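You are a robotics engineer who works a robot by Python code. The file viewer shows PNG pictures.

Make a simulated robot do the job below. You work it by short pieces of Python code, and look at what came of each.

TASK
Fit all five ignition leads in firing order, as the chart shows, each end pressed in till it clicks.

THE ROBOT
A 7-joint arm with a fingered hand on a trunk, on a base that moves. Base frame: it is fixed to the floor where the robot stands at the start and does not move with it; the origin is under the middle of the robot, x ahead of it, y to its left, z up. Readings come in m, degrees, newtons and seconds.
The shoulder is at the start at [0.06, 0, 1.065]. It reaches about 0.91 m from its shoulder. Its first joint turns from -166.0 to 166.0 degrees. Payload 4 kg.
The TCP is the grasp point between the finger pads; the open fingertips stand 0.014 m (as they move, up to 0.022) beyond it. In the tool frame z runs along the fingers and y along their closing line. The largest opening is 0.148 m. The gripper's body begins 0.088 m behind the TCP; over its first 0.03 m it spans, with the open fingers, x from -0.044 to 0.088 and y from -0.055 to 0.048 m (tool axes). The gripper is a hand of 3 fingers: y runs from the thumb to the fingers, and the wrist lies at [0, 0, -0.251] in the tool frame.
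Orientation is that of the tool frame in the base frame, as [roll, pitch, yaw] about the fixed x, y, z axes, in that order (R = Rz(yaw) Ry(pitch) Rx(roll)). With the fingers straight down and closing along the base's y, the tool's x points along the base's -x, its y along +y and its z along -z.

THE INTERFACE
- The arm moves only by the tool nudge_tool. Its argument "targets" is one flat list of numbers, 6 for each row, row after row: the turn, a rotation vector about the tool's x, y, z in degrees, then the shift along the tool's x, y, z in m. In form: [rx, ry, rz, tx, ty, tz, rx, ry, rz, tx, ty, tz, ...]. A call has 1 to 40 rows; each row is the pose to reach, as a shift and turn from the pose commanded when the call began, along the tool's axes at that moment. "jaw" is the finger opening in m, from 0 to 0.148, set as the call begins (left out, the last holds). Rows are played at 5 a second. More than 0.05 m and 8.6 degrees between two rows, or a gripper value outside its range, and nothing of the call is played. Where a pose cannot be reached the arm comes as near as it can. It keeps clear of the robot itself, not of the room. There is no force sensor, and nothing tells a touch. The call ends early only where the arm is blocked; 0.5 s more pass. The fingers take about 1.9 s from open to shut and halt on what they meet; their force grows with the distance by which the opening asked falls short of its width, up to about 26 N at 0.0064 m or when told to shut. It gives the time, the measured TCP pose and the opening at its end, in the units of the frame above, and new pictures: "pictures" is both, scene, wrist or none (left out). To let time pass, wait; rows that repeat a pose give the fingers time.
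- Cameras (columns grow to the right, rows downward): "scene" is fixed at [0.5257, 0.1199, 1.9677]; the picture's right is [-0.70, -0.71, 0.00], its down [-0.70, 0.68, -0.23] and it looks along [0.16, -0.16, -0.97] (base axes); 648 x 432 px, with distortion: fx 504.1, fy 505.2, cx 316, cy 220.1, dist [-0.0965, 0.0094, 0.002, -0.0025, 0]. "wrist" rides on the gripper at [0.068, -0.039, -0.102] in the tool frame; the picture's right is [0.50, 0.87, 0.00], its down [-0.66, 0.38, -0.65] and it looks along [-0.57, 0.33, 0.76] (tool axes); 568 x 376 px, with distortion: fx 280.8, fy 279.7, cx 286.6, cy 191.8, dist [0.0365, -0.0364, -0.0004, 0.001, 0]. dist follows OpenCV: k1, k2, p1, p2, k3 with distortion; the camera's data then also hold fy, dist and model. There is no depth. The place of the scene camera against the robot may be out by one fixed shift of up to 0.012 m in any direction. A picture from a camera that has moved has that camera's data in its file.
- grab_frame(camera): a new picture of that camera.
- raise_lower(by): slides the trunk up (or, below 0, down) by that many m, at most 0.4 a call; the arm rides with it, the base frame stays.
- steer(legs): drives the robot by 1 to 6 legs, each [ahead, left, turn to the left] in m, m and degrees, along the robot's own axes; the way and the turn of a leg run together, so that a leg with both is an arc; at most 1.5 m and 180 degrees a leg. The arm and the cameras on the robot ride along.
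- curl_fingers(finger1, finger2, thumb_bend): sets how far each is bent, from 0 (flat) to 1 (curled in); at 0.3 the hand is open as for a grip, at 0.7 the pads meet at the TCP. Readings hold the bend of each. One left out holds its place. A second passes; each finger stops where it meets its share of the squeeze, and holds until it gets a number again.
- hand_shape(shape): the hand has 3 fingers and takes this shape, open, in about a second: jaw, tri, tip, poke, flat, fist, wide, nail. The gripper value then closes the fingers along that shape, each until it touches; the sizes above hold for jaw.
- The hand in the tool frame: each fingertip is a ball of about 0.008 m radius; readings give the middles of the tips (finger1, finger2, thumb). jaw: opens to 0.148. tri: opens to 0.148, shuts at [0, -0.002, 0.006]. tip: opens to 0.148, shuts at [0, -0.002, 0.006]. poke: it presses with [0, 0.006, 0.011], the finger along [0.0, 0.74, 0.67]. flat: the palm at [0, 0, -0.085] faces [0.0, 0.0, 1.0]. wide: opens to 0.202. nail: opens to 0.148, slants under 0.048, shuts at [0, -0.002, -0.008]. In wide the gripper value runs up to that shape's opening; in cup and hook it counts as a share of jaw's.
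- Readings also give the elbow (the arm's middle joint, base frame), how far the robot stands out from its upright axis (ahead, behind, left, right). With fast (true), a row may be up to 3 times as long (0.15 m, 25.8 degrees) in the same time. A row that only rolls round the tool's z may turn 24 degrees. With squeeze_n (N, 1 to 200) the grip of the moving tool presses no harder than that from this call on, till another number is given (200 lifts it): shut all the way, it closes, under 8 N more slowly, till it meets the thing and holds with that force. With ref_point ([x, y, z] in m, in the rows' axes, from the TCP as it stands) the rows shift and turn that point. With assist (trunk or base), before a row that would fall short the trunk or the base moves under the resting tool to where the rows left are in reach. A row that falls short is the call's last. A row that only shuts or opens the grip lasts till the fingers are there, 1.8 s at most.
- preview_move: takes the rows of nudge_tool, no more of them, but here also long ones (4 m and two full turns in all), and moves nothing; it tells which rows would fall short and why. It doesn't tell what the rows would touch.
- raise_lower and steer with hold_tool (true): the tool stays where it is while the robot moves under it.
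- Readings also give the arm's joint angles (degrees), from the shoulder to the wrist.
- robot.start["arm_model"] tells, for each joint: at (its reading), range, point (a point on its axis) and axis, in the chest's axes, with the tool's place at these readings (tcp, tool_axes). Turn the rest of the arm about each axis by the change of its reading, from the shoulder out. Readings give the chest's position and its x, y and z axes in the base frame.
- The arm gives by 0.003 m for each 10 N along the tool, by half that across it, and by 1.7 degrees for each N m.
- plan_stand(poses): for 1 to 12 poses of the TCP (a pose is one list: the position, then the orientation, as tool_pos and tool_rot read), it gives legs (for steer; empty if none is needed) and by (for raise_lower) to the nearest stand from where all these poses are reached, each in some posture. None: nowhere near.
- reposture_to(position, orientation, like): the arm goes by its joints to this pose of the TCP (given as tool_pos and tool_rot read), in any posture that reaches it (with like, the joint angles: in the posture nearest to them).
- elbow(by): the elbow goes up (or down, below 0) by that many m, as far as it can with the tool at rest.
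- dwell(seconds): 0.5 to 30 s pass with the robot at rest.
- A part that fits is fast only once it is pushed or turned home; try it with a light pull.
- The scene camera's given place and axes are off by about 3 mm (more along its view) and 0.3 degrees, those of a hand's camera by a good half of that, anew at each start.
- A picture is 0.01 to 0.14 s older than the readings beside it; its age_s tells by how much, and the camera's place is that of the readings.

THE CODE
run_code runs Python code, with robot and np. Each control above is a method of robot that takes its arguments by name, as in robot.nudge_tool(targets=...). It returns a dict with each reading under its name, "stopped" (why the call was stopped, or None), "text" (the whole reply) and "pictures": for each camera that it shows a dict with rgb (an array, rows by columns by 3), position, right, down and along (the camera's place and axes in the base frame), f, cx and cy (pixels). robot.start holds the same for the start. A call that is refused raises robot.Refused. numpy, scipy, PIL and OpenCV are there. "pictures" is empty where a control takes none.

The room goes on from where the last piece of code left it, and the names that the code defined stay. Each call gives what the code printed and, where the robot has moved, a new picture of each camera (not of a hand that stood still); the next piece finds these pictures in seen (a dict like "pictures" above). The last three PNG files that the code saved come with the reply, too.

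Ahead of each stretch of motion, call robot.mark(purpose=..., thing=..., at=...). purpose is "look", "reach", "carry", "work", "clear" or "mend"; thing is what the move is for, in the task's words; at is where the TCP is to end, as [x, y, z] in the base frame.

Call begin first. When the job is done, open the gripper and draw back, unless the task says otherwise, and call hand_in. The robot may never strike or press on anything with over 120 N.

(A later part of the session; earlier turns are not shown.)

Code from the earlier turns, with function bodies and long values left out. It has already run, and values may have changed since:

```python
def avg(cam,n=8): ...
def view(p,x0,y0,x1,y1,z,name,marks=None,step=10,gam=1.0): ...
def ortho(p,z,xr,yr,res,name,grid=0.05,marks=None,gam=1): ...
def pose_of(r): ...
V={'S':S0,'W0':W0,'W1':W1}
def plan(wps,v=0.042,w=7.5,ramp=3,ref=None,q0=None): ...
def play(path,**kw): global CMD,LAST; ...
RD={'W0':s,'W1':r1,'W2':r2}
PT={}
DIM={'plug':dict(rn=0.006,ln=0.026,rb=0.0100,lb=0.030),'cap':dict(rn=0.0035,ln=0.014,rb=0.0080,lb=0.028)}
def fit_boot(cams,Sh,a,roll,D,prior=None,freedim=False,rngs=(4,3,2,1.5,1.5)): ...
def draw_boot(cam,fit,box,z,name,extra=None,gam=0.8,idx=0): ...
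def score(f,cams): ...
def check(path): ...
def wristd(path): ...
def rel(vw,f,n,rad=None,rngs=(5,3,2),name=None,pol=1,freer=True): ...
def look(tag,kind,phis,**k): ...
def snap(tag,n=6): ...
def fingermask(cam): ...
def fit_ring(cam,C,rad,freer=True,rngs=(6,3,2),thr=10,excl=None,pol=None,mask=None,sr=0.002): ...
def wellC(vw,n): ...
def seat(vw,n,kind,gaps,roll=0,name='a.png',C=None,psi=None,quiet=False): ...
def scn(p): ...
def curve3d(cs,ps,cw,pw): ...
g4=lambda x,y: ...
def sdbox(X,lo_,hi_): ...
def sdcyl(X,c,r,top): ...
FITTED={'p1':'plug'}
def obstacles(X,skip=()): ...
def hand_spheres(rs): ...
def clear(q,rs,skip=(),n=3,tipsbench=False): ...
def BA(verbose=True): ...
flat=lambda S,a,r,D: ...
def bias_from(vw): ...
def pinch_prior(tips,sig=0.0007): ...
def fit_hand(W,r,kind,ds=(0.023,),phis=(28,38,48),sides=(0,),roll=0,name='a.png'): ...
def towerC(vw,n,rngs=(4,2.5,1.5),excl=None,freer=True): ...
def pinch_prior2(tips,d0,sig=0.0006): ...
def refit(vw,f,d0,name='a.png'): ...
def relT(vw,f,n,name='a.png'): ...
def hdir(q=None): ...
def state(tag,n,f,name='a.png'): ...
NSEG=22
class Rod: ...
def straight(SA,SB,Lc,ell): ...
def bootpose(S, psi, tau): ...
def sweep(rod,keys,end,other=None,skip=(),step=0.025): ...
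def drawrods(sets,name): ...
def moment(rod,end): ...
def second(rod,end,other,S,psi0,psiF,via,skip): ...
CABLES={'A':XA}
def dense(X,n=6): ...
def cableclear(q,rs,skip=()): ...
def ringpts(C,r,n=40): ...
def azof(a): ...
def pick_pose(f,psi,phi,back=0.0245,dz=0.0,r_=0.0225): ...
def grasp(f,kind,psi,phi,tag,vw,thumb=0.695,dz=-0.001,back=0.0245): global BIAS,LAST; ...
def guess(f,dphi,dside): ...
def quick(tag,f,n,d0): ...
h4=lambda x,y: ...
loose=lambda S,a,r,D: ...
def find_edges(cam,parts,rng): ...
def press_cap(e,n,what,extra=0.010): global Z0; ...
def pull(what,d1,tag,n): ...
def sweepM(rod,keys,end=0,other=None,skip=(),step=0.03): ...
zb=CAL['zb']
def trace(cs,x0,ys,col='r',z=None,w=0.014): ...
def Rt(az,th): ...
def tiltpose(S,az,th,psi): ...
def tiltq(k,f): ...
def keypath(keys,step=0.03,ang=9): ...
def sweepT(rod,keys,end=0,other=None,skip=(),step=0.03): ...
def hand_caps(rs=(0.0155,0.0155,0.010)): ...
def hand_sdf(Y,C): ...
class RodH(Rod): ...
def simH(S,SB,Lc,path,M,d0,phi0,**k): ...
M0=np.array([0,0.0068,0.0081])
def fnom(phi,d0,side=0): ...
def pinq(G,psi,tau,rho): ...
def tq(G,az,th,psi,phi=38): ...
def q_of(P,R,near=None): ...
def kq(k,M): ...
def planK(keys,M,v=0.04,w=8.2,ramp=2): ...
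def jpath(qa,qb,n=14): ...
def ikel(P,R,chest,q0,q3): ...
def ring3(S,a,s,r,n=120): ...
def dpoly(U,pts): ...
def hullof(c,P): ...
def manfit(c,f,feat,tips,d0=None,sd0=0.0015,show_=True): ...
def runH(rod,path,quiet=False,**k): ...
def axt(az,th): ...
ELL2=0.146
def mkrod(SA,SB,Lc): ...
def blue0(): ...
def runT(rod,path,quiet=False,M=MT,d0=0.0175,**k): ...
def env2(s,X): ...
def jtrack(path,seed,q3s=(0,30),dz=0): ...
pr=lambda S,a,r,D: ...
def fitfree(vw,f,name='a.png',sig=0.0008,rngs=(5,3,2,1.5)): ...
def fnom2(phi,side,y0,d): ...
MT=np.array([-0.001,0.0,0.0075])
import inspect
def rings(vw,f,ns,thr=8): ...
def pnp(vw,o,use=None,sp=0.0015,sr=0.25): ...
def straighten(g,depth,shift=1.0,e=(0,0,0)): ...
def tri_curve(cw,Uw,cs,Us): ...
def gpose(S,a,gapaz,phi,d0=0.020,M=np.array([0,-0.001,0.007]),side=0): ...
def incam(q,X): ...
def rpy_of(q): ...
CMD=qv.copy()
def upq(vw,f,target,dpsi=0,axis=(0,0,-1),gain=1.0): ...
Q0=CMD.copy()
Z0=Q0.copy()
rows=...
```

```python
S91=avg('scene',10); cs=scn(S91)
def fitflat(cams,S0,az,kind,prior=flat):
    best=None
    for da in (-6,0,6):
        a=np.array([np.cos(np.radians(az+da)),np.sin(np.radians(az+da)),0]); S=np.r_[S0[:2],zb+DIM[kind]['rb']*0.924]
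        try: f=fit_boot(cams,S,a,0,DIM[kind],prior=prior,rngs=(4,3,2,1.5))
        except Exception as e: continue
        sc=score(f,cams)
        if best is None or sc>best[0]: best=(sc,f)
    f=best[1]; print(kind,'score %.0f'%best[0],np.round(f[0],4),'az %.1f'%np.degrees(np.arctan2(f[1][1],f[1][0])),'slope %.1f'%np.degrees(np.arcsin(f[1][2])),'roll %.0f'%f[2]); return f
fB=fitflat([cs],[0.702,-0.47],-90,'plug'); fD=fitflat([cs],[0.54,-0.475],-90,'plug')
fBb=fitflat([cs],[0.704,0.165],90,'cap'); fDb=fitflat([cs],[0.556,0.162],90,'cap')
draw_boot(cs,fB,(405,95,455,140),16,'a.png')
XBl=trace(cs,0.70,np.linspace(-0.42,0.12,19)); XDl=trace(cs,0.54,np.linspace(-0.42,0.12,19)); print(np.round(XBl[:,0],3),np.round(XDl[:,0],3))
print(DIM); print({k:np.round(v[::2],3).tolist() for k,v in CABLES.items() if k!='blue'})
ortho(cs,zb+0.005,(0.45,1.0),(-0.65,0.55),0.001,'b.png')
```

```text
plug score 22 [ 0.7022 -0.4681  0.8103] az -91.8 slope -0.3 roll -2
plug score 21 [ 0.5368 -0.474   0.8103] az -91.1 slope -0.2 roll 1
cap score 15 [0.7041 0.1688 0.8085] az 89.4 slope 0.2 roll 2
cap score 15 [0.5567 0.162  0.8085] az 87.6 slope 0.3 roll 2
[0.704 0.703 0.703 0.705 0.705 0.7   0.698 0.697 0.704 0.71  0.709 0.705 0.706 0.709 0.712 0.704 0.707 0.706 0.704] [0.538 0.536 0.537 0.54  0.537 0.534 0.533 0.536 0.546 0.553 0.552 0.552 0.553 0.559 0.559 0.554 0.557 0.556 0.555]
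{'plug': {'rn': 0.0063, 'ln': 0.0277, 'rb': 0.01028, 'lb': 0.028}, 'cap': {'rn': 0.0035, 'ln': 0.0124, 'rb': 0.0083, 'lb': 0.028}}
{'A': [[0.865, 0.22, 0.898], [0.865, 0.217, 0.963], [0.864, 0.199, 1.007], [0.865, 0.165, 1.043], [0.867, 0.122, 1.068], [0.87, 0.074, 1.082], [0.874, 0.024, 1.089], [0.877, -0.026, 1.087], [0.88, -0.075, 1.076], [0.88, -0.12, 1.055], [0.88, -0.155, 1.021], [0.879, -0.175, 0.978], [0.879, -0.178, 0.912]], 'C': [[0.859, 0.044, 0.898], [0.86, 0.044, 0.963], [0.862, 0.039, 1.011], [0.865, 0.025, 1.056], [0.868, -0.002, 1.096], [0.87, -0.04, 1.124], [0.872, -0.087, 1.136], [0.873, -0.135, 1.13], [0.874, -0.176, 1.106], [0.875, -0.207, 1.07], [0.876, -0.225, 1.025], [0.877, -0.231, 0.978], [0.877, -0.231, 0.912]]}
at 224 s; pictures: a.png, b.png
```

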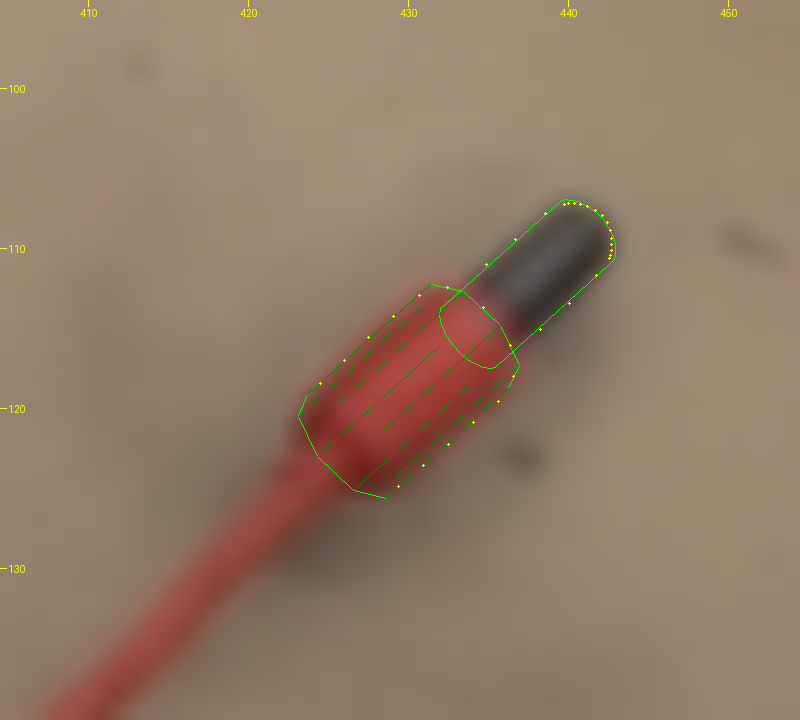

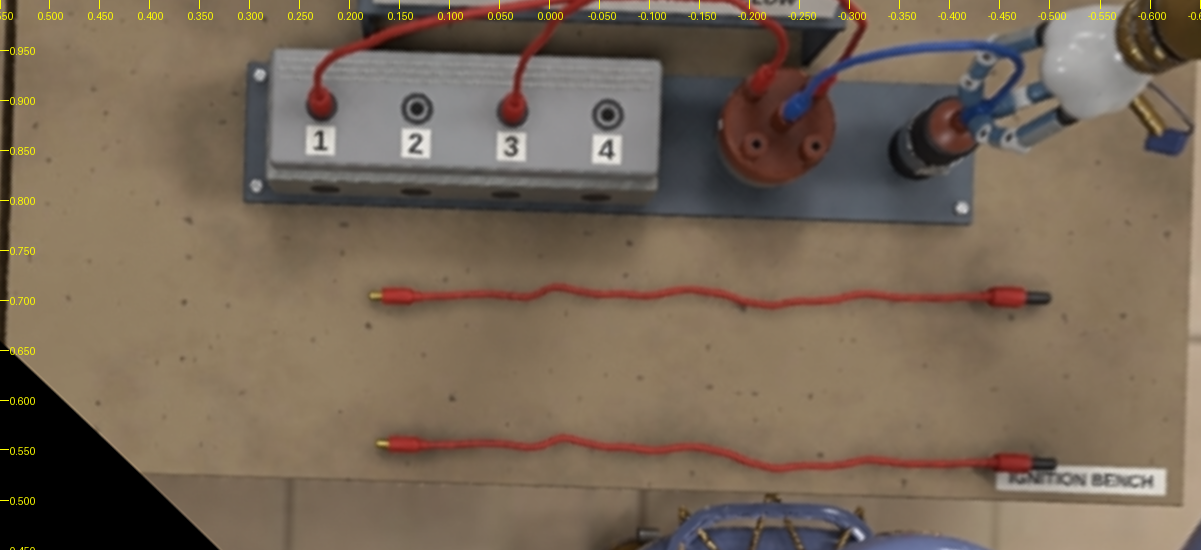

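```python
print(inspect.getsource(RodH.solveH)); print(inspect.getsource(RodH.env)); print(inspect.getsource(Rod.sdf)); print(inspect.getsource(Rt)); print(M0,MT,ELL2,NSEG)
```

```text
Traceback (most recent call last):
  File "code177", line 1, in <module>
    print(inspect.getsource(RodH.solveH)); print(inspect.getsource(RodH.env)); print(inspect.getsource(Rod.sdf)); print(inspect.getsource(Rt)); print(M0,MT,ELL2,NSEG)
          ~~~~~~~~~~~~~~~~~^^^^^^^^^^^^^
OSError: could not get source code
at 224 s; pictures: none, as the robot has not moved
```

```python
print(M0,MT,ELL2,NSEG, RodH.solveH.__doc__)
print(RodH.env is env2)
import time; t0=time.time()
# replay of lead 3's first end, roughly
rod=mkrod(np.array([0.646,0.10,0.81]),np.array([0.62,-0.54,0.809]),0.56)
q0=np.array([0.646,0.083,0.821,-2,55,0.])
pa=plan([[0.66,0.075,0.87,5,40,0],[0.74,0.06,0.95,35,0,0],[0.849,0.048,0.962,72,-41,7]],q0=q0)
H=runH(rod,pa,kside=0.14); print(time.time()-t0)
```

```text
[0.     0.0068 0.0081] [-0.001   0.      0.0075] 0.146 22 None
True
0 [0.648 0.082 0.829] [-1. 53.  0.] phi 41 side 0 tilt 93 az -91 | cable az -92 thumb 2 [ 0.623 -0.539  0.806] [] [-0. 22. -8.]
1 [0.651 0.079 0.845] [ 1. 48.  0.] phi 45 side 1 tilt 93 az -90 | cable az -93 thumb 5 [ 0.623 -0.539  0.806] [] [-1. 24. -6.]
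2 [0.658 0.076 0.865] [ 4. 42.  0.] phi 48 side 2 tilt 90 az -88 | cable az -93 thumb 7 [ 0.623 -0.539  0.806] [] [-1. 24. -5.]
3 [0.666 0.073 0.882] [ 8. 35.  0.] phi 51 side 3 tilt 87 az -85 | cable az -94 thumb 9 [ 0.623 -0.539  0.806] [] [-1. 25. -4.]
4 [0.676 0.07  0.897] [12. 29.  0.] phi 53 side 4 tilt 83 az -82 | cable az -95 thumb 10 [ 0.623 -0.539  0.806] [] [-2. 25. -3.]
5 [0.687 0.068 0.912] [16. 24.  0.] phi 56 side 5 tilt 79 az -79 | cable az -96 thumb 12 [ 0.623 -0.539  0.806] [] [-2. 26. -2.]
6 [0.699 0.066 0.925] [20. 18.  0.] phi 58 side 7 tilt 76 az -76 | cable az -97 thumb 13 [ 0.623 -0.539  0.806] [] [-3. 26. -1.]
7 [0.712 0.064 0.936] [25. 12.  0.] phi 59 side 8 tilt 72 az -74 | cable az -98 thumb 14 [ 0.622 -0.539  0.806] [] [-4. 26. -0.]
8 [0.725 0.062 0.944] [30.  7.  0.] phi 61 side 10 tilt 68 az -71 | cable az -99 thumb 15 [ 0.62  -0.537  0.806] [] [-4. 26.  0.]
9 [0.738 0.06  0.949] [34.  1.  0.] phi 62 side 11 tilt 63 az -69 | cable az -101 thumb 16 [ 0.617 -0.534  0.806] [] [-5. 26.  1.]
10 [0.751 0.058 0.952] [39. -5.  0.] phi 62 side 13 tilt 59 az -67 | cable az -103 thumb 16 [ 0.615 -0.53   0.806] [] [-6. 26.  1.]
11 [0.764 0.057 0.955] [ 44. -10.   1.] phi 62 side 15 tilt 54 az -65 | cable az -104 thumb 16 [ 0.614 -0.524  0.806] [] [-7. 25.  2.]
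12 [0.778 0.055 0.957] [ 48. -16.   1.] phi 62 side 17 tilt 48 az -64 | cable az -106 thumb 16 [ 0.615 -0.516  0.806] [] [-7. 24.  2.]
13 [0.792 0.053 0.959] [ 53. -21.   2.] phi 60 side 20 tilt 42 az -64 | cable az -107 thumb 15 [ 0.619 -0.507  0.806] [] [-8. 23.  1.]
14 [0.806 0.052 0.96 ] [ 58. -26.   3.] phi 57 side 22 tilt 35 az -67 | cable az -109 thumb 13 [ 0.623 -0.498  0.806] [] [-9. 22.  0.]
15 [0.82  0.051 0.961] [ 62. -31.   4.] phi 51 side 24 tilt 28 az -75 | cable az -110 thumb 9 [ 0.627 -0.491  0.805] [] [-9. 20. -1.]
16 [0.834 0.049 0.962] [ 67. -36.   6.] phi 44 side 25 tilt 21 az -93 | cable az -112 thumb 4 [ 0.631 -0.484  0.805] ['f21'] [-20.  27. -11.]
17 [0.844 0.048 0.962] [ 70. -39.   7.] phi 41 side 24 tilt 18 az -106 | cable az -113 thumb 2 [ 0.634 -0.477  0.805] ['f21'] [-19.  26. -13.]
18 [0.849 0.048 0.962] [ 72. -41.   7.] phi 40 side 24 tilt 17 az -111 | cable az -113 thumb 1 [ 0.636 -0.473  0.805] ['f21'] [-31.  32. -21.]
28.051889419555664
at 224 s; pictures: none, as the robot has not moved
```

```python
def simcarry(S0,S1,wps,ks=0.33,mu=None,every=2,v=0.05,w=10):
    rod=mkrod(np.array(S0),np.array(S1),0.56)
    if mu is not None: rod.mu=mu
    q0=np.array([S0[0],S0[1]+0.017,0.821,179,54,0.]); pa=plan(wps,q0=q0,v=v,w=w,ramp=1); H=[]
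    for i,q in enumerate(pa):
        o=rod.solveH(q,M0,0.020,38,kside=ks); H.append(rod.X.copy())
        if i%every==0 or i==len(pa)-1: print(i,np.round(q[:3],3),np.round(q[3:]),'phi %.0f side %.0f tilt %.0f az %.0f | cable az %.0f thumb %.0f'%(o['phi'],o['side'],o['tilt'],o['taz'],o['caz'],o['thumb']),np.round(o['tail'],3),o['touch'])
    return rod,H
print('mu',mkrod(fB[0],fBb[0],0.56).mu)
t0=time.time()
rB4,HB4=simcarry(fB[0],fBb[0],[[0.705,-0.42,0.87,172,40,0],[0.725,-0.30,0.95,155,0,0],[0.77,-0.15,0.97,135,-30,-3],[0.845,-0.052,0.955,120,-48,-8]])
print(time.time()-t0)
drawrods([(X,(255,180,180),1) for X in HB4[::2]]+[(HB4[-1],(200,0,0),3),(XDl,(0,0,0),2)],'a.png')
```

```text
mu 0.6
0 [ 0.704 -0.433  0.852] [175.  46.   0.] phi 42 side -0 tilt 88 az 85 | cable az 89 thumb 3 [0.715 0.187 0.806] []
2 [ 0.709 -0.391  0.899] [167.  29.   0.] phi 52 side -0 tilt 81 az 77 | cable az 89 thumb 10 [0.715 0.188 0.806] []
4 [ 0.717 -0.34   0.935] [160.  11.   0.] phi 55 side 1 tilt 66 az 69 | cable az 90 thumb 11 [0.713 0.196 0.806] []
6 [ 0.73  -0.278  0.955] [152.  -5.  -0.] phi 56 side 1 tilt 51 az 60 | cable az 93 thumb 12 [0.699 0.208 0.806] []
8 [ 0.751 -0.199  0.967] [142. -21.  -2.] phi 52 side 1 tilt 31 az 48 | cable az 99 thumb 9 [0.683 0.215 0.806] []
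10 [ 0.786 -0.122  0.969] [131. -35.  -4.] phi 53 side 0 tilt 18 az 28 | cable az 108 thumb 10 [0.68  0.217 0.806] []
12 [ 0.845 -0.052  0.955] [120. -48.  -8.] phi 52 side -3 tilt 7 az -19 | cable az 125 thumb 10 [0.66  0.228 0.806] []
19.848289489746094
at 224 s; pictures: a.png
```

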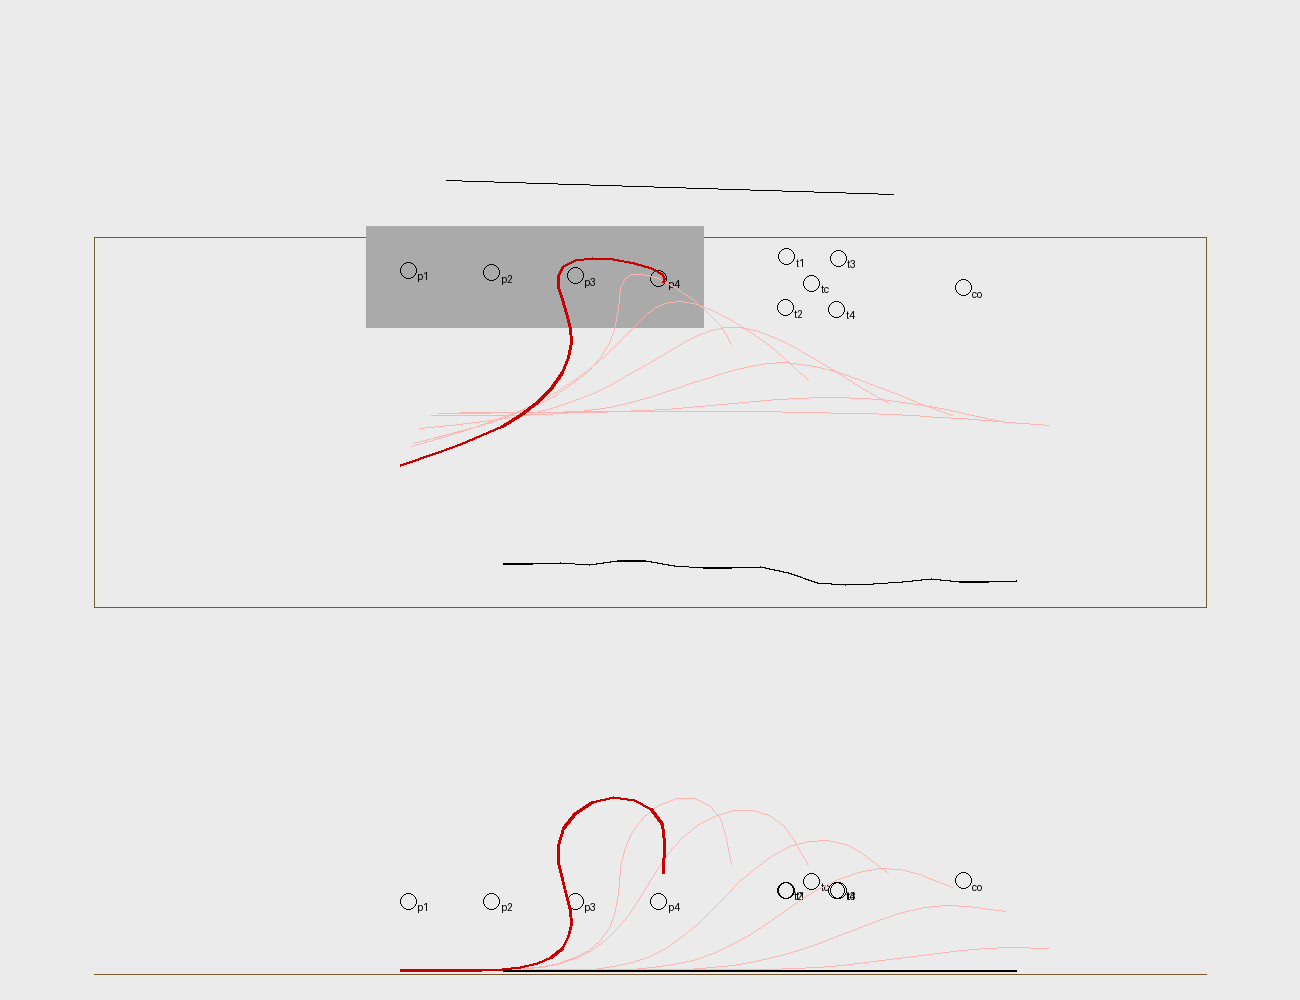

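```python
print('D->p2')
rD2,HD2=simcarry(fD[0],fDb[0],[[0.545,-0.42,0.87,176,40,0],[0.60,-0.28,0.95,176,0,0],[0.71,-0.08,0.98,172,-30,-3],[0.80,0.06,0.98,160,-42,-8],[0.853,0.122,0.955,150,-45,-12]],every=3)
print('D->p4')
rD4,HD4=simcarry(fD[0],fDb[0],[[0.545,-0.42,0.87,176,40,0],[0.61,-0.29,0.95,172,0,0],[0.73,-0.15,0.97,160,-30,-3],[0.847,-0.054,0.955,140,-45,-8]],every=3)
drawrods([(X,(255,180,180),1) for X in HD2[::2]]+[(HD2[-1],(200,0,0),3)]+[(X,(180,180,255),1) for X in HD4[::2]]+[(HD4[-1],(0,0,200),3),(XBl,(0,0,0),2)],'a.png')
```

```text
D->p2
0 [ 0.542 -0.434  0.855] [177.  45.   0.] phi 43 side -0 tilt 88 az 87 | cable az 88 thumb 4 [0.561 0.187 0.806] []
3 [ 0.571 -0.346  0.923] [176.  17.   0.] phi 53 side -0 tilt 70 az 86 | cable az 91 thumb 10 [0.56  0.205 0.806] []
6 [ 0.625 -0.229  0.962] [176. -10.  -0.] phi 56 side 3 tilt 46 az 82 | cable az 102 thumb 12 [0.521 0.247 0.806] []
9 [ 0.694 -0.107  0.979] [173. -27.  -2.] phi 61 side 3 tilt 34 az 73 | cable az 123 thumb 15 [0.476 0.231 0.806] []
12 [0.768 0.014 0.98 ] [165. -39.  -6.] phi 65 side 1 tilt 27 az 62 | cable az 147 thumb 18 [0.467 0.211 0.806] []
15 [0.853 0.122 0.955] [150. -45. -12.] phi 65 side -6 tilt 20 az 43 | cable az 169 thumb 18 [0.47  0.2   0.806] []
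D->p4
0 [ 0.541 -0.433  0.855] [177.  45.   0.] phi 43 side -0 tilt 88 az 87 | cable az 88 thumb 4 [0.56  0.187 0.806] []
3 [ 0.575 -0.349  0.925] [174.  17.   0.] phi 54 side 0 tilt 71 az 84 | cable az 92 thumb 11 [0.556 0.208 0.806] []
6 [ 0.642 -0.245  0.96 ] [169. -11.  -0.] phi 57 side 2 tilt 47 az 76 | cable az 104 thumb 13 [0.524 0.232 0.806] []
9 [ 0.738 -0.142  0.97 ] [159. -31.  -3.] phi 64 side -0 tilt 33 az 64 | cable az 125 thumb 17 [0.484 0.217 0.806] []
12 [ 0.847 -0.054  0.955] [140. -45.  -8.] phi 60 side -7 tilt 15 az 48 | cable az 146 thumb 15 [0.478 0.205 0.806] []
at 224 s; pictures: a.png
```

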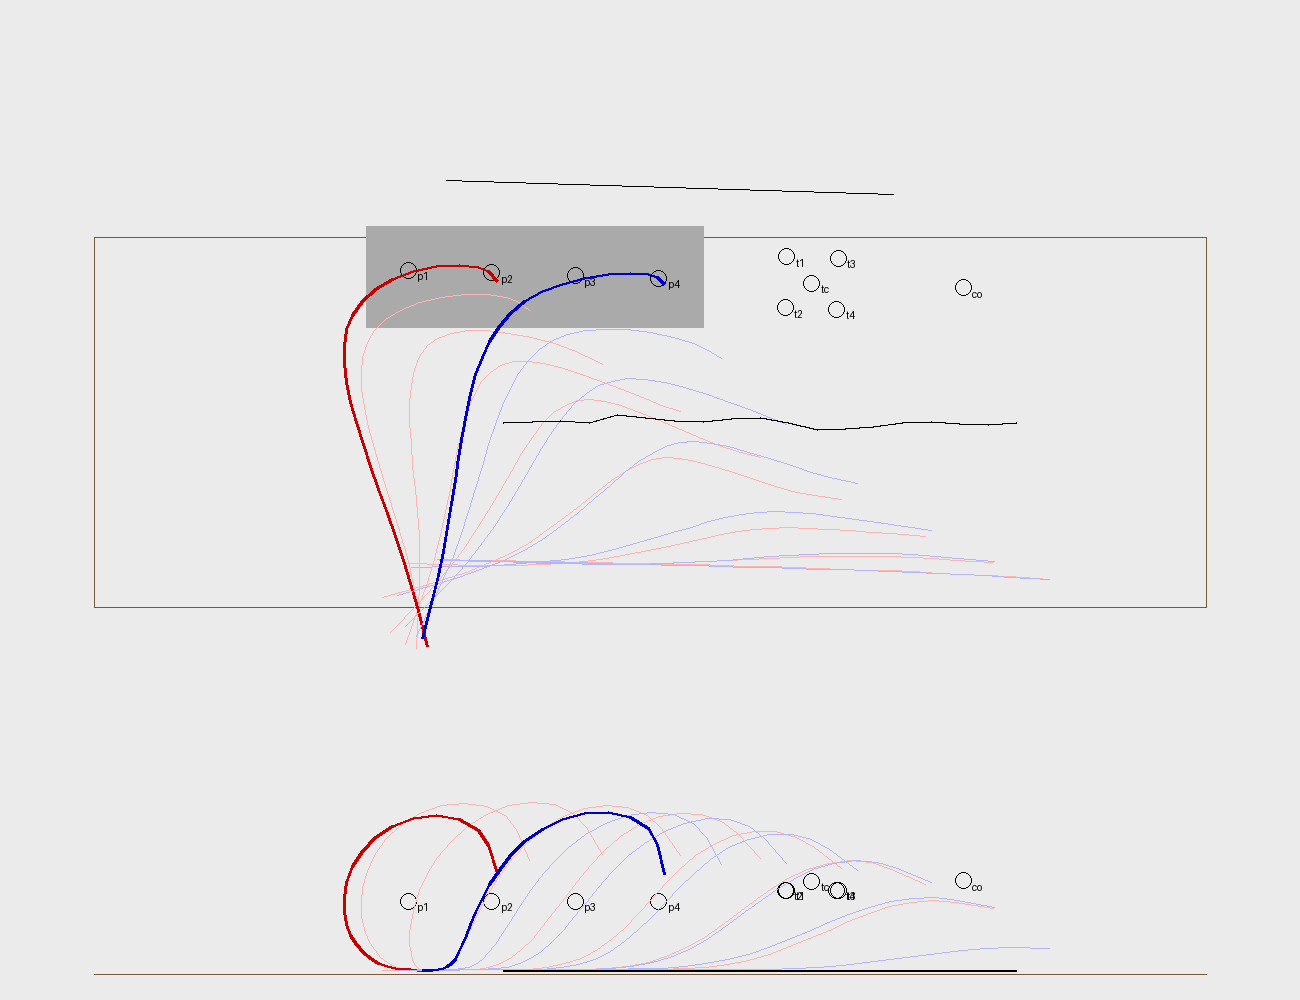

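```python
print('B->p2 a')
rB2,HB2=simcarry(fB[0],fBb[0],[[0.703,-0.42,0.87,177,40,0],[0.708,-0.28,0.95,174,0,0],[0.73,-0.08,0.98,168,-30,-3],[0.78,0.06,0.98,150,-42,-8],[0.851,0.126,0.955,125,-48,-12]],every=2)
print('B->p2 b')
rB2b,HB2b=simcarry(fB[0],fBb[0],[[0.703,-0.40,0.85,178,47,0],[0.71,-0.22,0.89,178,30,0],[0.73,-0.05,0.94,172,-5,0],[0.78,0.07,0.97,150,-35,-8],[0.851,0.126,0.955,125,-48,-12]],every=2)
drawrods([(X,(255,180,180),1) for X in HB2[::2]]+[(HB2[-1],(200,0,0),3)]+[(X,(180,180,255),1) for X in HB2b[::2]]+[(HB2b[-1],(0,0,200),3),(XDl,(0,0,0),2),(CABLES['A'],(0,120,0),2),(CABLES['C'],(0,120,0),2)],'a.png')
```

```text
B->p2 a
0 [ 0.703 -0.431  0.856] [178.  45.   0.] phi 44 side -0 tilt 88 az 88 | cable az 89 thumb 4 [0.709 0.19  0.806] []
2 [ 0.704 -0.379  0.905] [176.  26.   0.] phi 52 side 0 tilt 78 az 86 | cable az 89 thumb 10 [0.709 0.191 0.806] []
4 [ 0.707 -0.31   0.94 ] [175.   7.   0.] phi 54 side 1 tilt 60 az 83 | cable az 90 thumb 11 [0.704 0.222 0.806] []
6 [ 0.712 -0.22   0.964] [173. -11.  -0.] phi 54 side 4 tilt 43 az 76 | cable az 94 thumb 10 [0.679 0.242 0.806] []
8 [ 0.723 -0.127  0.978] [170. -25.  -2.] phi 50 side 4 tilt 26 az 66 | cable az 98 thumb 8 [0.666 0.247 0.806] []
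10 [ 0.741 -0.034  0.98 ] [164. -34.  -4.] phi 45 side 6 tilt 14 az 30 | cable az 105 thumb 5 [0.664 0.248 0.806] []
12 [0.776 0.054 0.98 ] [151. -41.  -8.] phi 45 side 6 tilt 14 az -14 | cable az 121 thumb 5 [0.664 0.25  0.806] []
14 [0.825 0.11  0.967] [134. -47. -11.] phi 30 side 5 tilt 23 az -92 | cable az 145 thumb 0 [0.661 0.251 0.806] []
15 [0.851 0.126 0.955] [125. -48. -12.] phi 26 side 5 tilt 27 az -109 | cable az 152 thumb 0 [0.661 0.251 0.806] ['f22']
B->p2 b
0 [ 0.703 -0.409  0.846] [178.  48.   0.] phi 44 side -0 tilt 92 az 88 | cable az 89 thumb 4 [0.708 0.2   0.806] []
2 [ 0.706 -0.315  0.871] [178.  39.   0.] phi 49 side 0 tilt 88 az 88 | cable az 90 thumb 7 [0.707 0.256 0.806] []
4 [ 0.71  -0.219  0.89 ] [178.  30.   0.] phi 51 side 0 tilt 81 az 88 | cable az 91 thumb 9 [0.702 0.347 0.806] []
6 [ 0.718 -0.126  0.917] [176.  13.   0.] phi 53 side 1 tilt 65 az 85 | cable az 93 thumb 10 [0.687 0.419 0.806] []
8 [ 0.731 -0.043  0.942] [172.  -7.  -0.] phi 54 side 3 tilt 47 az 77 | cable az 97 thumb 11 [0.666 0.44  0.806] []
10 [0.753 0.022 0.961] [162. -23.  -4.] phi 53 side 2 tilt 31 az 61 | cable az 103 thumb 10 [0.65  0.443 0.806] []
12 [0.782 0.073 0.97 ] [149. -36.  -8.] phi 56 side 1 tilt 22 az 35 | cable az 110 thumb 12 [0.647 0.444 0.806] []
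14 [0.825 0.112 0.963] [134. -45. -11.] phi 59 side -1 tilt 17 az 11 | cable az 120 thumb 14 [0.64  0.442 0.806] []
15 [0.851 0.126 0.955] [125. -48. -12.] phi 63 side -3 tilt 18 az 6 | cable az 127 thumb 17 [0.628 0.429 0.806] []
at 224 s; pictures: a.png
```

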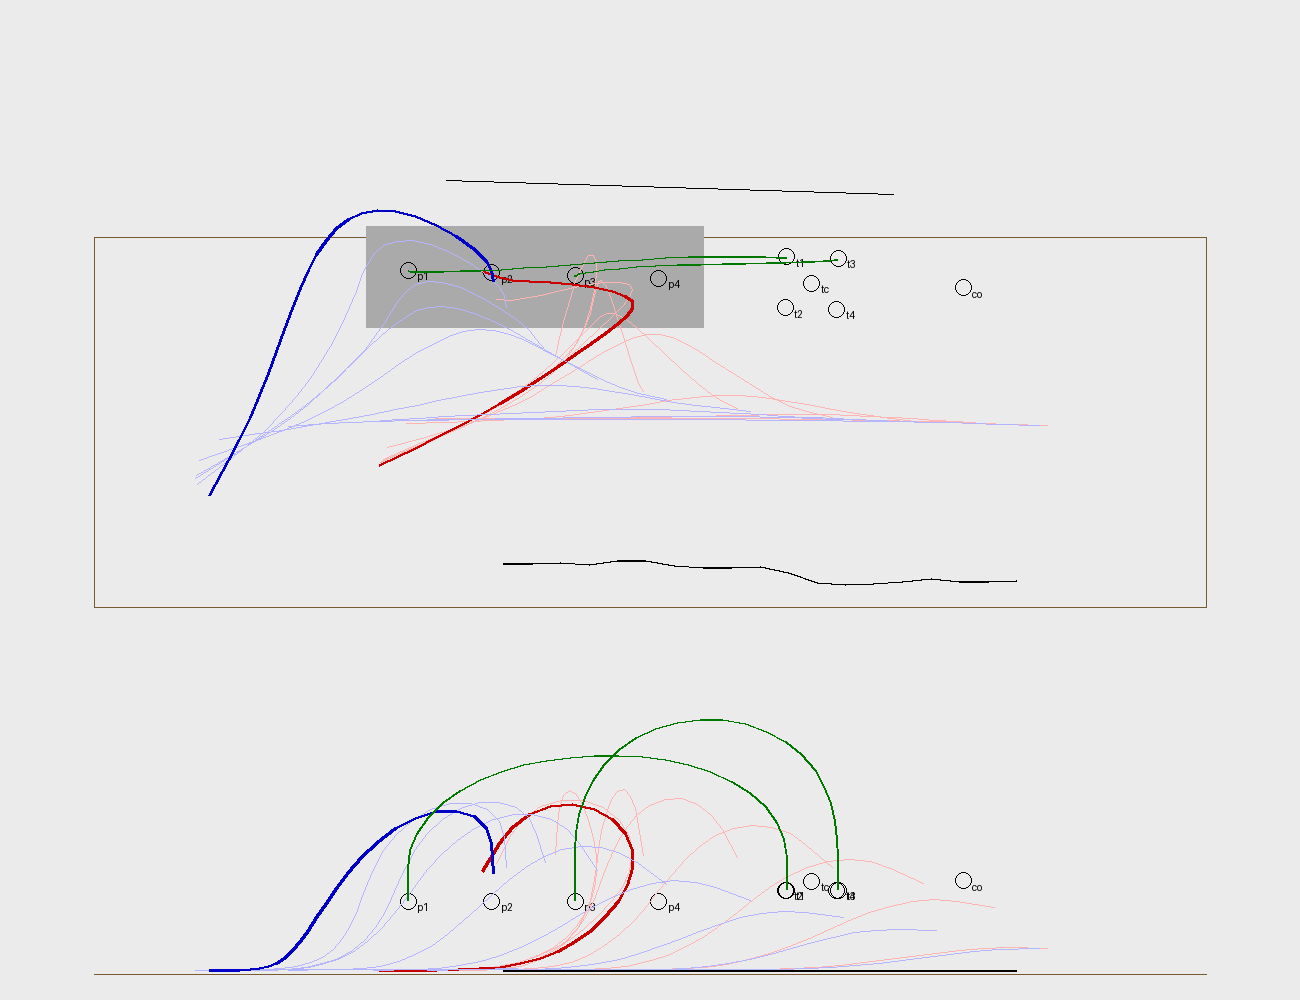

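```python
print('B->p2 curl')
rB2,HB2=simcarry(fB[0],fBb[0],[[0.70,-0.42,0.87,174,40,0],[0.685,-0.29,0.95,158,0,0],[0.665,-0.12,0.98,125,-28,0],[0.675,0.03,0.98,90,-36,0],[0.745,0.125,0.975,70,-38,0],[0.851,0.136,0.955,65,-40,4]],every=2)
print('D->p4 curl')
rD4,HD4=simcarry(fD[0],fDb[0],[[0.537,-0.42,0.87,174,40,0],[0.535,-0.29,0.95,155,0,0],[0.535,-0.13,0.98,118,-28,0],[0.57,0.0,0.98,80,-36,0],[0.70,0.03,0.975,65,-38,0],[0.846,-0.040,0.955,65,-40,4]],every=2)
drawrods([(X,(255,180,180),1) for X in HB2[::2]]+[(HB2[-1],(200,0,0),3)]+[(X,(180,180,255),1) for X in HD4[::2]]+[(HD4[-1],(0,0,200),3),(CABLES['A'],(0,120,0),2),(CABLES['C'],(0,120,0),2)],'a.png')
```

```text
B->p2 curl
0 [ 0.701 -0.432  0.855] [176.  45.   0.] phi 43 side -0 tilt 88 az 86 | cable az 89 thumb 4 [0.713 0.189 0.806] []
2 [ 0.696 -0.383  0.902] [169.  27.   0.] phi 53 side 0 tilt 79 az 79 | cable az 88 thumb 10 [0.713 0.191 0.806] []
4 [ 0.689 -0.324  0.937] [163.   8.   0.] phi 54 side 2 tilt 63 az 71 | cable az 87 thumb 11 [0.709 0.205 0.806] []
6 [ 0.68  -0.254  0.96 ] [152.  -8.   0.] phi 56 side 3 tilt 48 az 58 | cable az 88 thumb 12 [0.695 0.215 0.806] []
8 [ 0.669 -0.18   0.975] [138. -21.   0.] phi 54 side 3 tilt 33 az 43 | cable az 88 thumb 11 [0.684 0.217 0.806] []
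10 [ 0.665 -0.099  0.98 ] [121. -30.   0.] phi 53 side 3 tilt 24 az 22 | cable az 87 thumb 10 [0.681 0.218 0.806] []
12 [ 0.67 -0.02  0.98] [102. -34.   0.] phi 54 side 4 tilt 20 az 0 | cable az 88 thumb 11 [0.68  0.218 0.806] []
14 [0.687 0.065 0.979] [ 83. -37.   0.] phi 56 side 5 tilt 19 az -22 | cable az 95 thumb 12 [0.678 0.218 0.806] []
16 [0.756 0.127 0.974] [ 69. -38.   0.] phi 55 side 6 tilt 18 az -41 | cable az 133 thumb 11 [0.678 0.219 0.806] []
18 [0.851 0.136 0.955] [ 65. -40.   4.] phi 56 side 7 tilt 16 az -36 | cable az 155 thumb 12 [0.678 0.219 0.806] []
D->p4 curl
0 [ 0.537 -0.433  0.856] [176.  45.   0.] phi 43 side -0 tilt 88 az 86 | cable az 88 thumb 4 [0.563 0.187 0.806] []
2 [ 0.537 -0.381  0.903] [169.  26.   0.] phi 52 side 0 tilt 79 az 79 | cable az 87 thumb 10 [0.563 0.189 0.806] []
4 [ 0.535 -0.324  0.937] [161.   9.   0.] phi 54 side 1 tilt 63 az 69 | cable az 87 thumb 11 [0.559 0.205 0.806] []
6 [ 0.535 -0.258  0.959] [149.  -7.   0.] phi 57 side 3 tilt 50 az 55 | cable az 89 thumb 13 [0.543 0.216 0.806] []
8 [ 0.535 -0.193  0.974] [134. -20.   0.] phi 60 side 2 tilt 41 az 40 | cable az 91 thumb 15 [0.524 0.216 0.806] []
10 [ 0.535 -0.124  0.98 ] [116. -29.   0.] phi 62 side 2 tilt 34 az 23 | cable az 93 thumb 16 [0.514 0.213 0.806] []
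12 [ 0.546 -0.054  0.98 ] [ 97. -33.   0.] phi 63 side 1 tilt 30 az 5 | cable az 98 thumb 17 [0.509 0.21  0.806] []
14 [0.576 0.005 0.98 ] [ 78. -36.   0.] phi 64 side -0 tilt 28 az -12 | cable az 109 thumb 18 [0.507 0.209 0.806] []
16 [0.671 0.028 0.977] [ 66. -38.   0.] phi 67 side -2 tilt 29 az -20 | cable az 133 thumb 19 [0.506 0.207 0.806] []
18 [0.766 0.015 0.968] [ 65. -39.   1.] phi 56 side -4 tilt 18 az -7 | cable az 145 thumb 12 [0.504 0.194 0.806] []
20 [ 0.846 -0.04   0.955] [ 65. -40.   4.] phi 43 side -9 tilt 13 az 50 | cable az 145 thumb 4 [0.505 0.191 0.806] []
at 224 s; pictures: a.png
```

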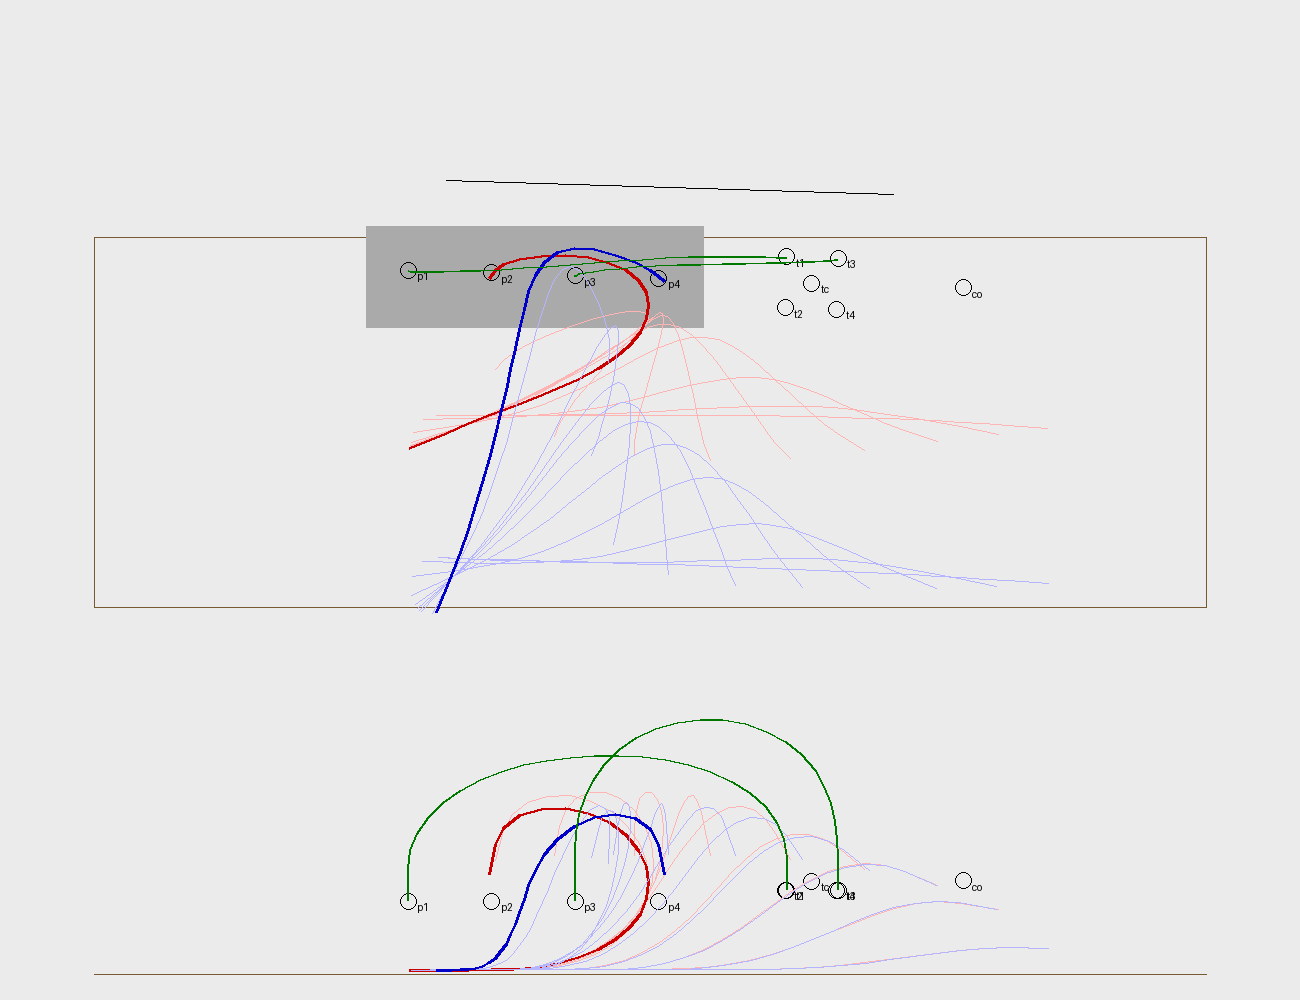

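```python
def arch(SA,SB,Lc,lean=0.0):
    l=np.r_[0,np.cumsum(np.r_[0.042,np.full(NSEG,Lc/NSEG),0.042])]; t=l/l[-1]; SA=np.array(SA);SB=np.array(SB)
    h=np.sqrt(max(l[-1]**2-np.linalg.norm(SB-SA)**2,0))/2*0.85
    X=SA+np.outer((1-np.cos(np.pi*t))/2,SB-SA)+np.outer(np.sin(np.pi*t)**0.8*h,[lean,0,1]); r=Rod(Lc,ELL2,X)
    dn=np.array([0,0,-1.]); r.solve((SA,dn,None),(SB,dn,None),tw=False,skip=('tc','co','t1','t2','t3','t4','cover')); r.solve((SA,dn,None),(SB,dn,None),tw=False,skip=('tc','co','t1','t2','t3','t4','cover')); return r.X.copy()
CABLES['blue']=arch(PT['tc'],PT['co'],0.32); print(np.round(CABLES['blue'][::3],3))
a=CMD.copy(); a[2]-=0.003
b=a.copy(); b[2]+=0.001
c_=b.copy(); c_[:3]+=[0.001,-0.004,0.014]
d=c_.copy(); d[:3]+=[-0.006,-0.035,0.012]
e_=np.array([0.785,-0.445,0.965,188,-5,1.])
g_=np.array([0.725,-0.45,0.915,181,30,0.])
qpre=pick_pose(fB,178.2,36,back=0.021); qpre[:3]+=[0,0.008,0.036]; print(qpre)
path=[a,b]+list(plan([c_,d,e_,g_,qpre],v=0.035,w=7.5,ramp=3,q0=b))
for q in path: print(np.round(q,3),clear(q,(0.02,)*3,n=1),cableclear(q,(0.02,)*3)[0])
check(path); print(wristd(path))
```

```text
[[ 0.852 -0.204  0.923]
 [ 0.852 -0.206  0.992]
 [ 0.851 -0.22   1.029]
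 [ 0.851 -0.248  1.056]
 [ 0.849 -0.284  1.066]
 [ 0.848 -0.321  1.056]
 [ 0.847 -0.348  1.029]
 [ 0.847 -0.362  0.992]
 [ 0.847 -0.364  0.924]]
[  0.702   -0.4417   0.8585 178.2     54.       0.    ]
[  0.845  -0.369   0.95  196.523 -19.312   2.392] [(-1.2, 'boot co', 'f20')] (9.3, 'blue', 'f20')
[  0.845  -0.369   0.951 196.523 -19.312   2.392] [(-1.2, 'boot co', 'f20')] (8.8, 'blue', 'f20')
[  0.846  -0.372   0.962 196.523 -19.312   2.392] [(-0.5, 'boot co', 'f20')] (3.3, 'blue', 'f20')
[  0.844  -0.391   0.974 196.523 -19.312   2.392] [(2.2, 'boot co', 'f20')] (2.6, 'blue', 'f20')
[  0.83   -0.421   0.975 195.333 -17.655   2.194] [(27.5, 'boot co', 'f20')] (26.1, 'blue', 'f20')
[  0.806  -0.437   0.971 191.301 -11.539   1.529] [(43.6, 'boot co', 'f20')] (39.7, 'blue', 'f21')
[  0.785  -0.445   0.965 187.979  -4.937   0.997] [(53.1, 'boot co', 'f21')] (46.1, 'blue', 'f21')
[  0.768  -0.447   0.957 185.923   2.225   0.667] [(54.0, 'boot co', 'f21')] (49.9, 'blue', 'f21')
[  0.754  -0.448   0.948 184.305   9.515   0.387] [(55.4, 'boot co', 'f21')] (55.2, 'blue', 'f21')
[  0.743  -0.449   0.937 182.982  16.876   0.17 ] [(57.9, 'boot co', 'f21')] (61.5, 'blue', 'f21')
[  0.732  -0.45    0.925 181.835  24.273   0.035] [(63.2, 'boot co', 'f21')] (69.0, 'blue', 'f21')
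[  0.723  -0.45    0.912 180.758  31.683   0.   ] [(61.7, 'coilb', 'f21')] (77.5, 'blue', 'palm')
[  0.715  -0.448   0.896 179.767  39.106   0.   ] [(58.8, 'coilb', 'f21')] (83.0, 'blue', 'palm')
[  0.708  -0.446   0.878 178.908  46.545   0.   ] [(61.5, 'coilb', 'f21')] (90.0, 'blue', 'wrist')
[  0.704  -0.443   0.865 178.418  51.513   0.   ] [(55.9, 'plate', 'f21')] (94.9, 'blue', 'wrist')
[  0.702  -0.442   0.858 178.2    54.      0.   ] [(49.0, 'bench', 'f12')] (96.3, 'blue', 'wrist')
16 every row is in reach
[0.577 0.577 0.581 0.584 0.574 0.542 0.514 0.49  0.47  0.453 0.44  0.431 0.427 0.429 0.434 0.438]
at 224 s; pictures: scene, wrist
```

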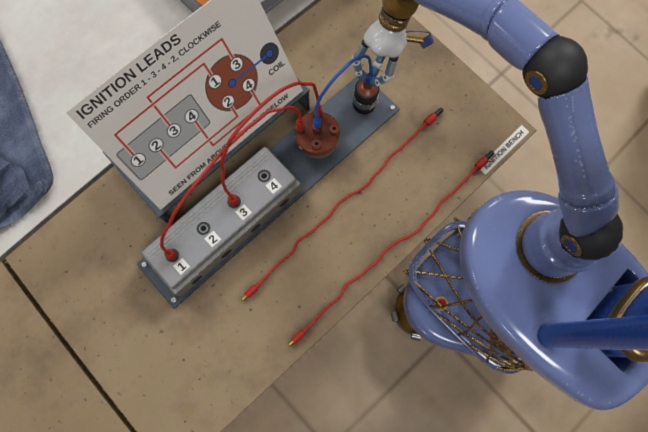

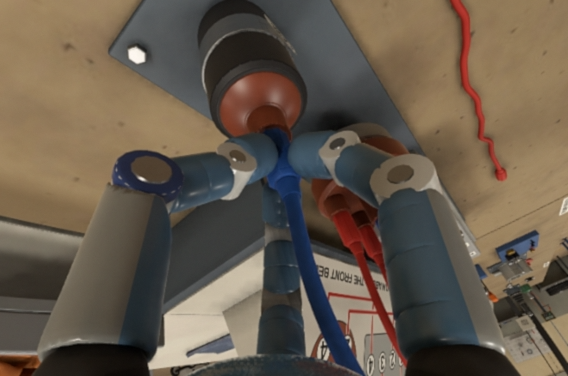

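```python
c_=b.copy(); c_[:3]+=[0.003,-0.005,0.012]
d=c_.copy(); d[:3]+=[0.005,-0.032,0.012]
path=[a,b]+list(plan([c_,d],v=0.018,ramp=2,q0=b))
robot.mark(purpose='clear',thing='coil lead, coil end',at=list(d[:3]))
play(path,jaw=0.031)
snap('W91',5); view(V['W91'],200,30,380,190,6,'a.png',gam=0.6)
m=np.array([0.825,-0.44,0.972,193,-14,2.])
path=plan([m,np.array([0.775,-0.45,0.96,187,0,1.]),g_,qpre],v=0.04,w=7.8,ramp=2)
print(min(clear(q,(0.024,)*3,n=1)[0] for q in path),min(cableclear(q,(0.024,)*3)[0] for q in path)); check(path)
robot.mark(purpose='reach',thing='lead 2, plug end',at=[0.702,-0.45,0.822])
play(path)
```

```text
t 226.1 stopped None pos [ 0.8517 -0.4061  0.9751] err mm [-1.3 -0.1  0.4] rot err [ 0.21 -0.05  0.08] open 0.0304 bend [0.62, 0.62, 0.62] 
 tips [[0.0193, 0.0114, 0.0061], [-0.0204, 0.0107, 0.0065], [-0.0002, -0.0229, 0.0068]] 
 q [12.9, 44.1, 4.5, 65.0, 15.6, 78.0, -120.7] chest [0.2389, -0.384, 1.0653]
(27.3, 'boot co', 'f20') (28.4, 'blue', 'f20')
12 every row is in reach
t 229.5 stopped None pos [ 0.7026 -0.4396  0.8583] err mm [ 0.6  2.1 -0.2] rot err [-0.2   0.01  0.2 ] open 0.0303 bend [0.62, 0.62, 0.62] 
 tips [[0.0193, 0.0114, 0.0061], [-0.0194, 0.0119, 0.0063], [-0.0002, -0.0229, 0.0068]] 
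 q [-39.3, 47.4, -24.5, 110.0, -40.0, 55.4, -37.6] chest [0.2388, -0.3839, 1.0645]
at 230 s; pictures: scene, wrist, a.png
```

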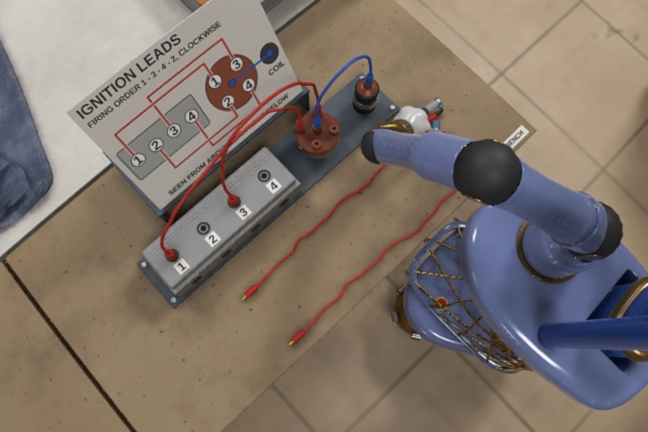

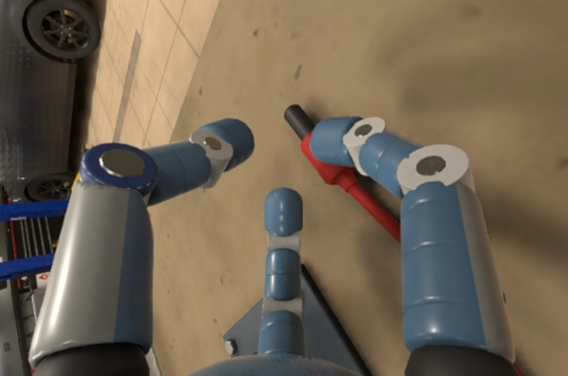

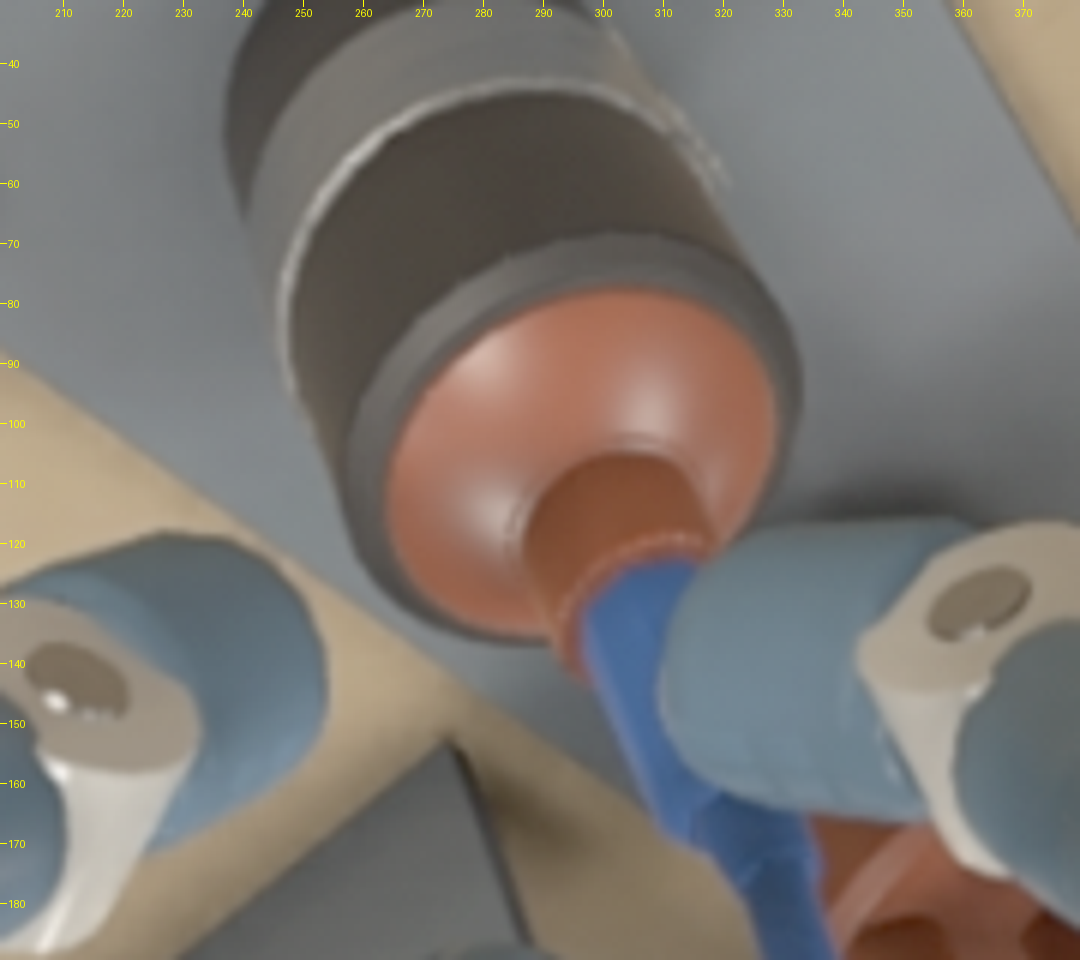

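```python
robot.mark(purpose='reach',thing='lead 2, plug end',at=[0.702,-0.45,0.822])
r=robot.steer(legs=[[-0.05,0.335,0]],hold_tool=True); LAST=r; print(r['text'])
chest=np.array(r['chest position']); SH=chest+[0.06,0,0]
snap('W92',8); view(V['W92'],230,70,410,230,6,'a.png',gam=0.7)
```

```text
t: 236.8
tool_pos: [0.7015, -0.4421, 0.8576]
tool_rot: [-125.9, -0.1, 178.2]
opening: 0.0303
shape: jaw
bend: [0.62, 0.62, 0.62]
fingertips: [[0.0193, 0.0114, 0.0061], [-0.0194, 0.0119, 0.0063], [-0.0002, -0.0229, 0.0068]]
joint angles: [-1.5, 56.4, -33.8, 94.8, -55.0, 30.5, -55.8]
elbow: [0.5464, -0.0621, 1.2274]
trunk travel left (down, up): [-0.499, 0.091]
robot x, y, heading: [0.1888, -0.0543, -0.2]
stands out: [0.577, 0.342, 0.315, 0.422]
chest position: [0.1899, -0.0502, 1.0645]
chest axes: [[1.0, -0.0002, -0.0003], [0.0002, 1.0, 0.0002], [0.0003, -0.0002, 1.0]]
at 237 s; pictures: scene, wrist, a.png
```

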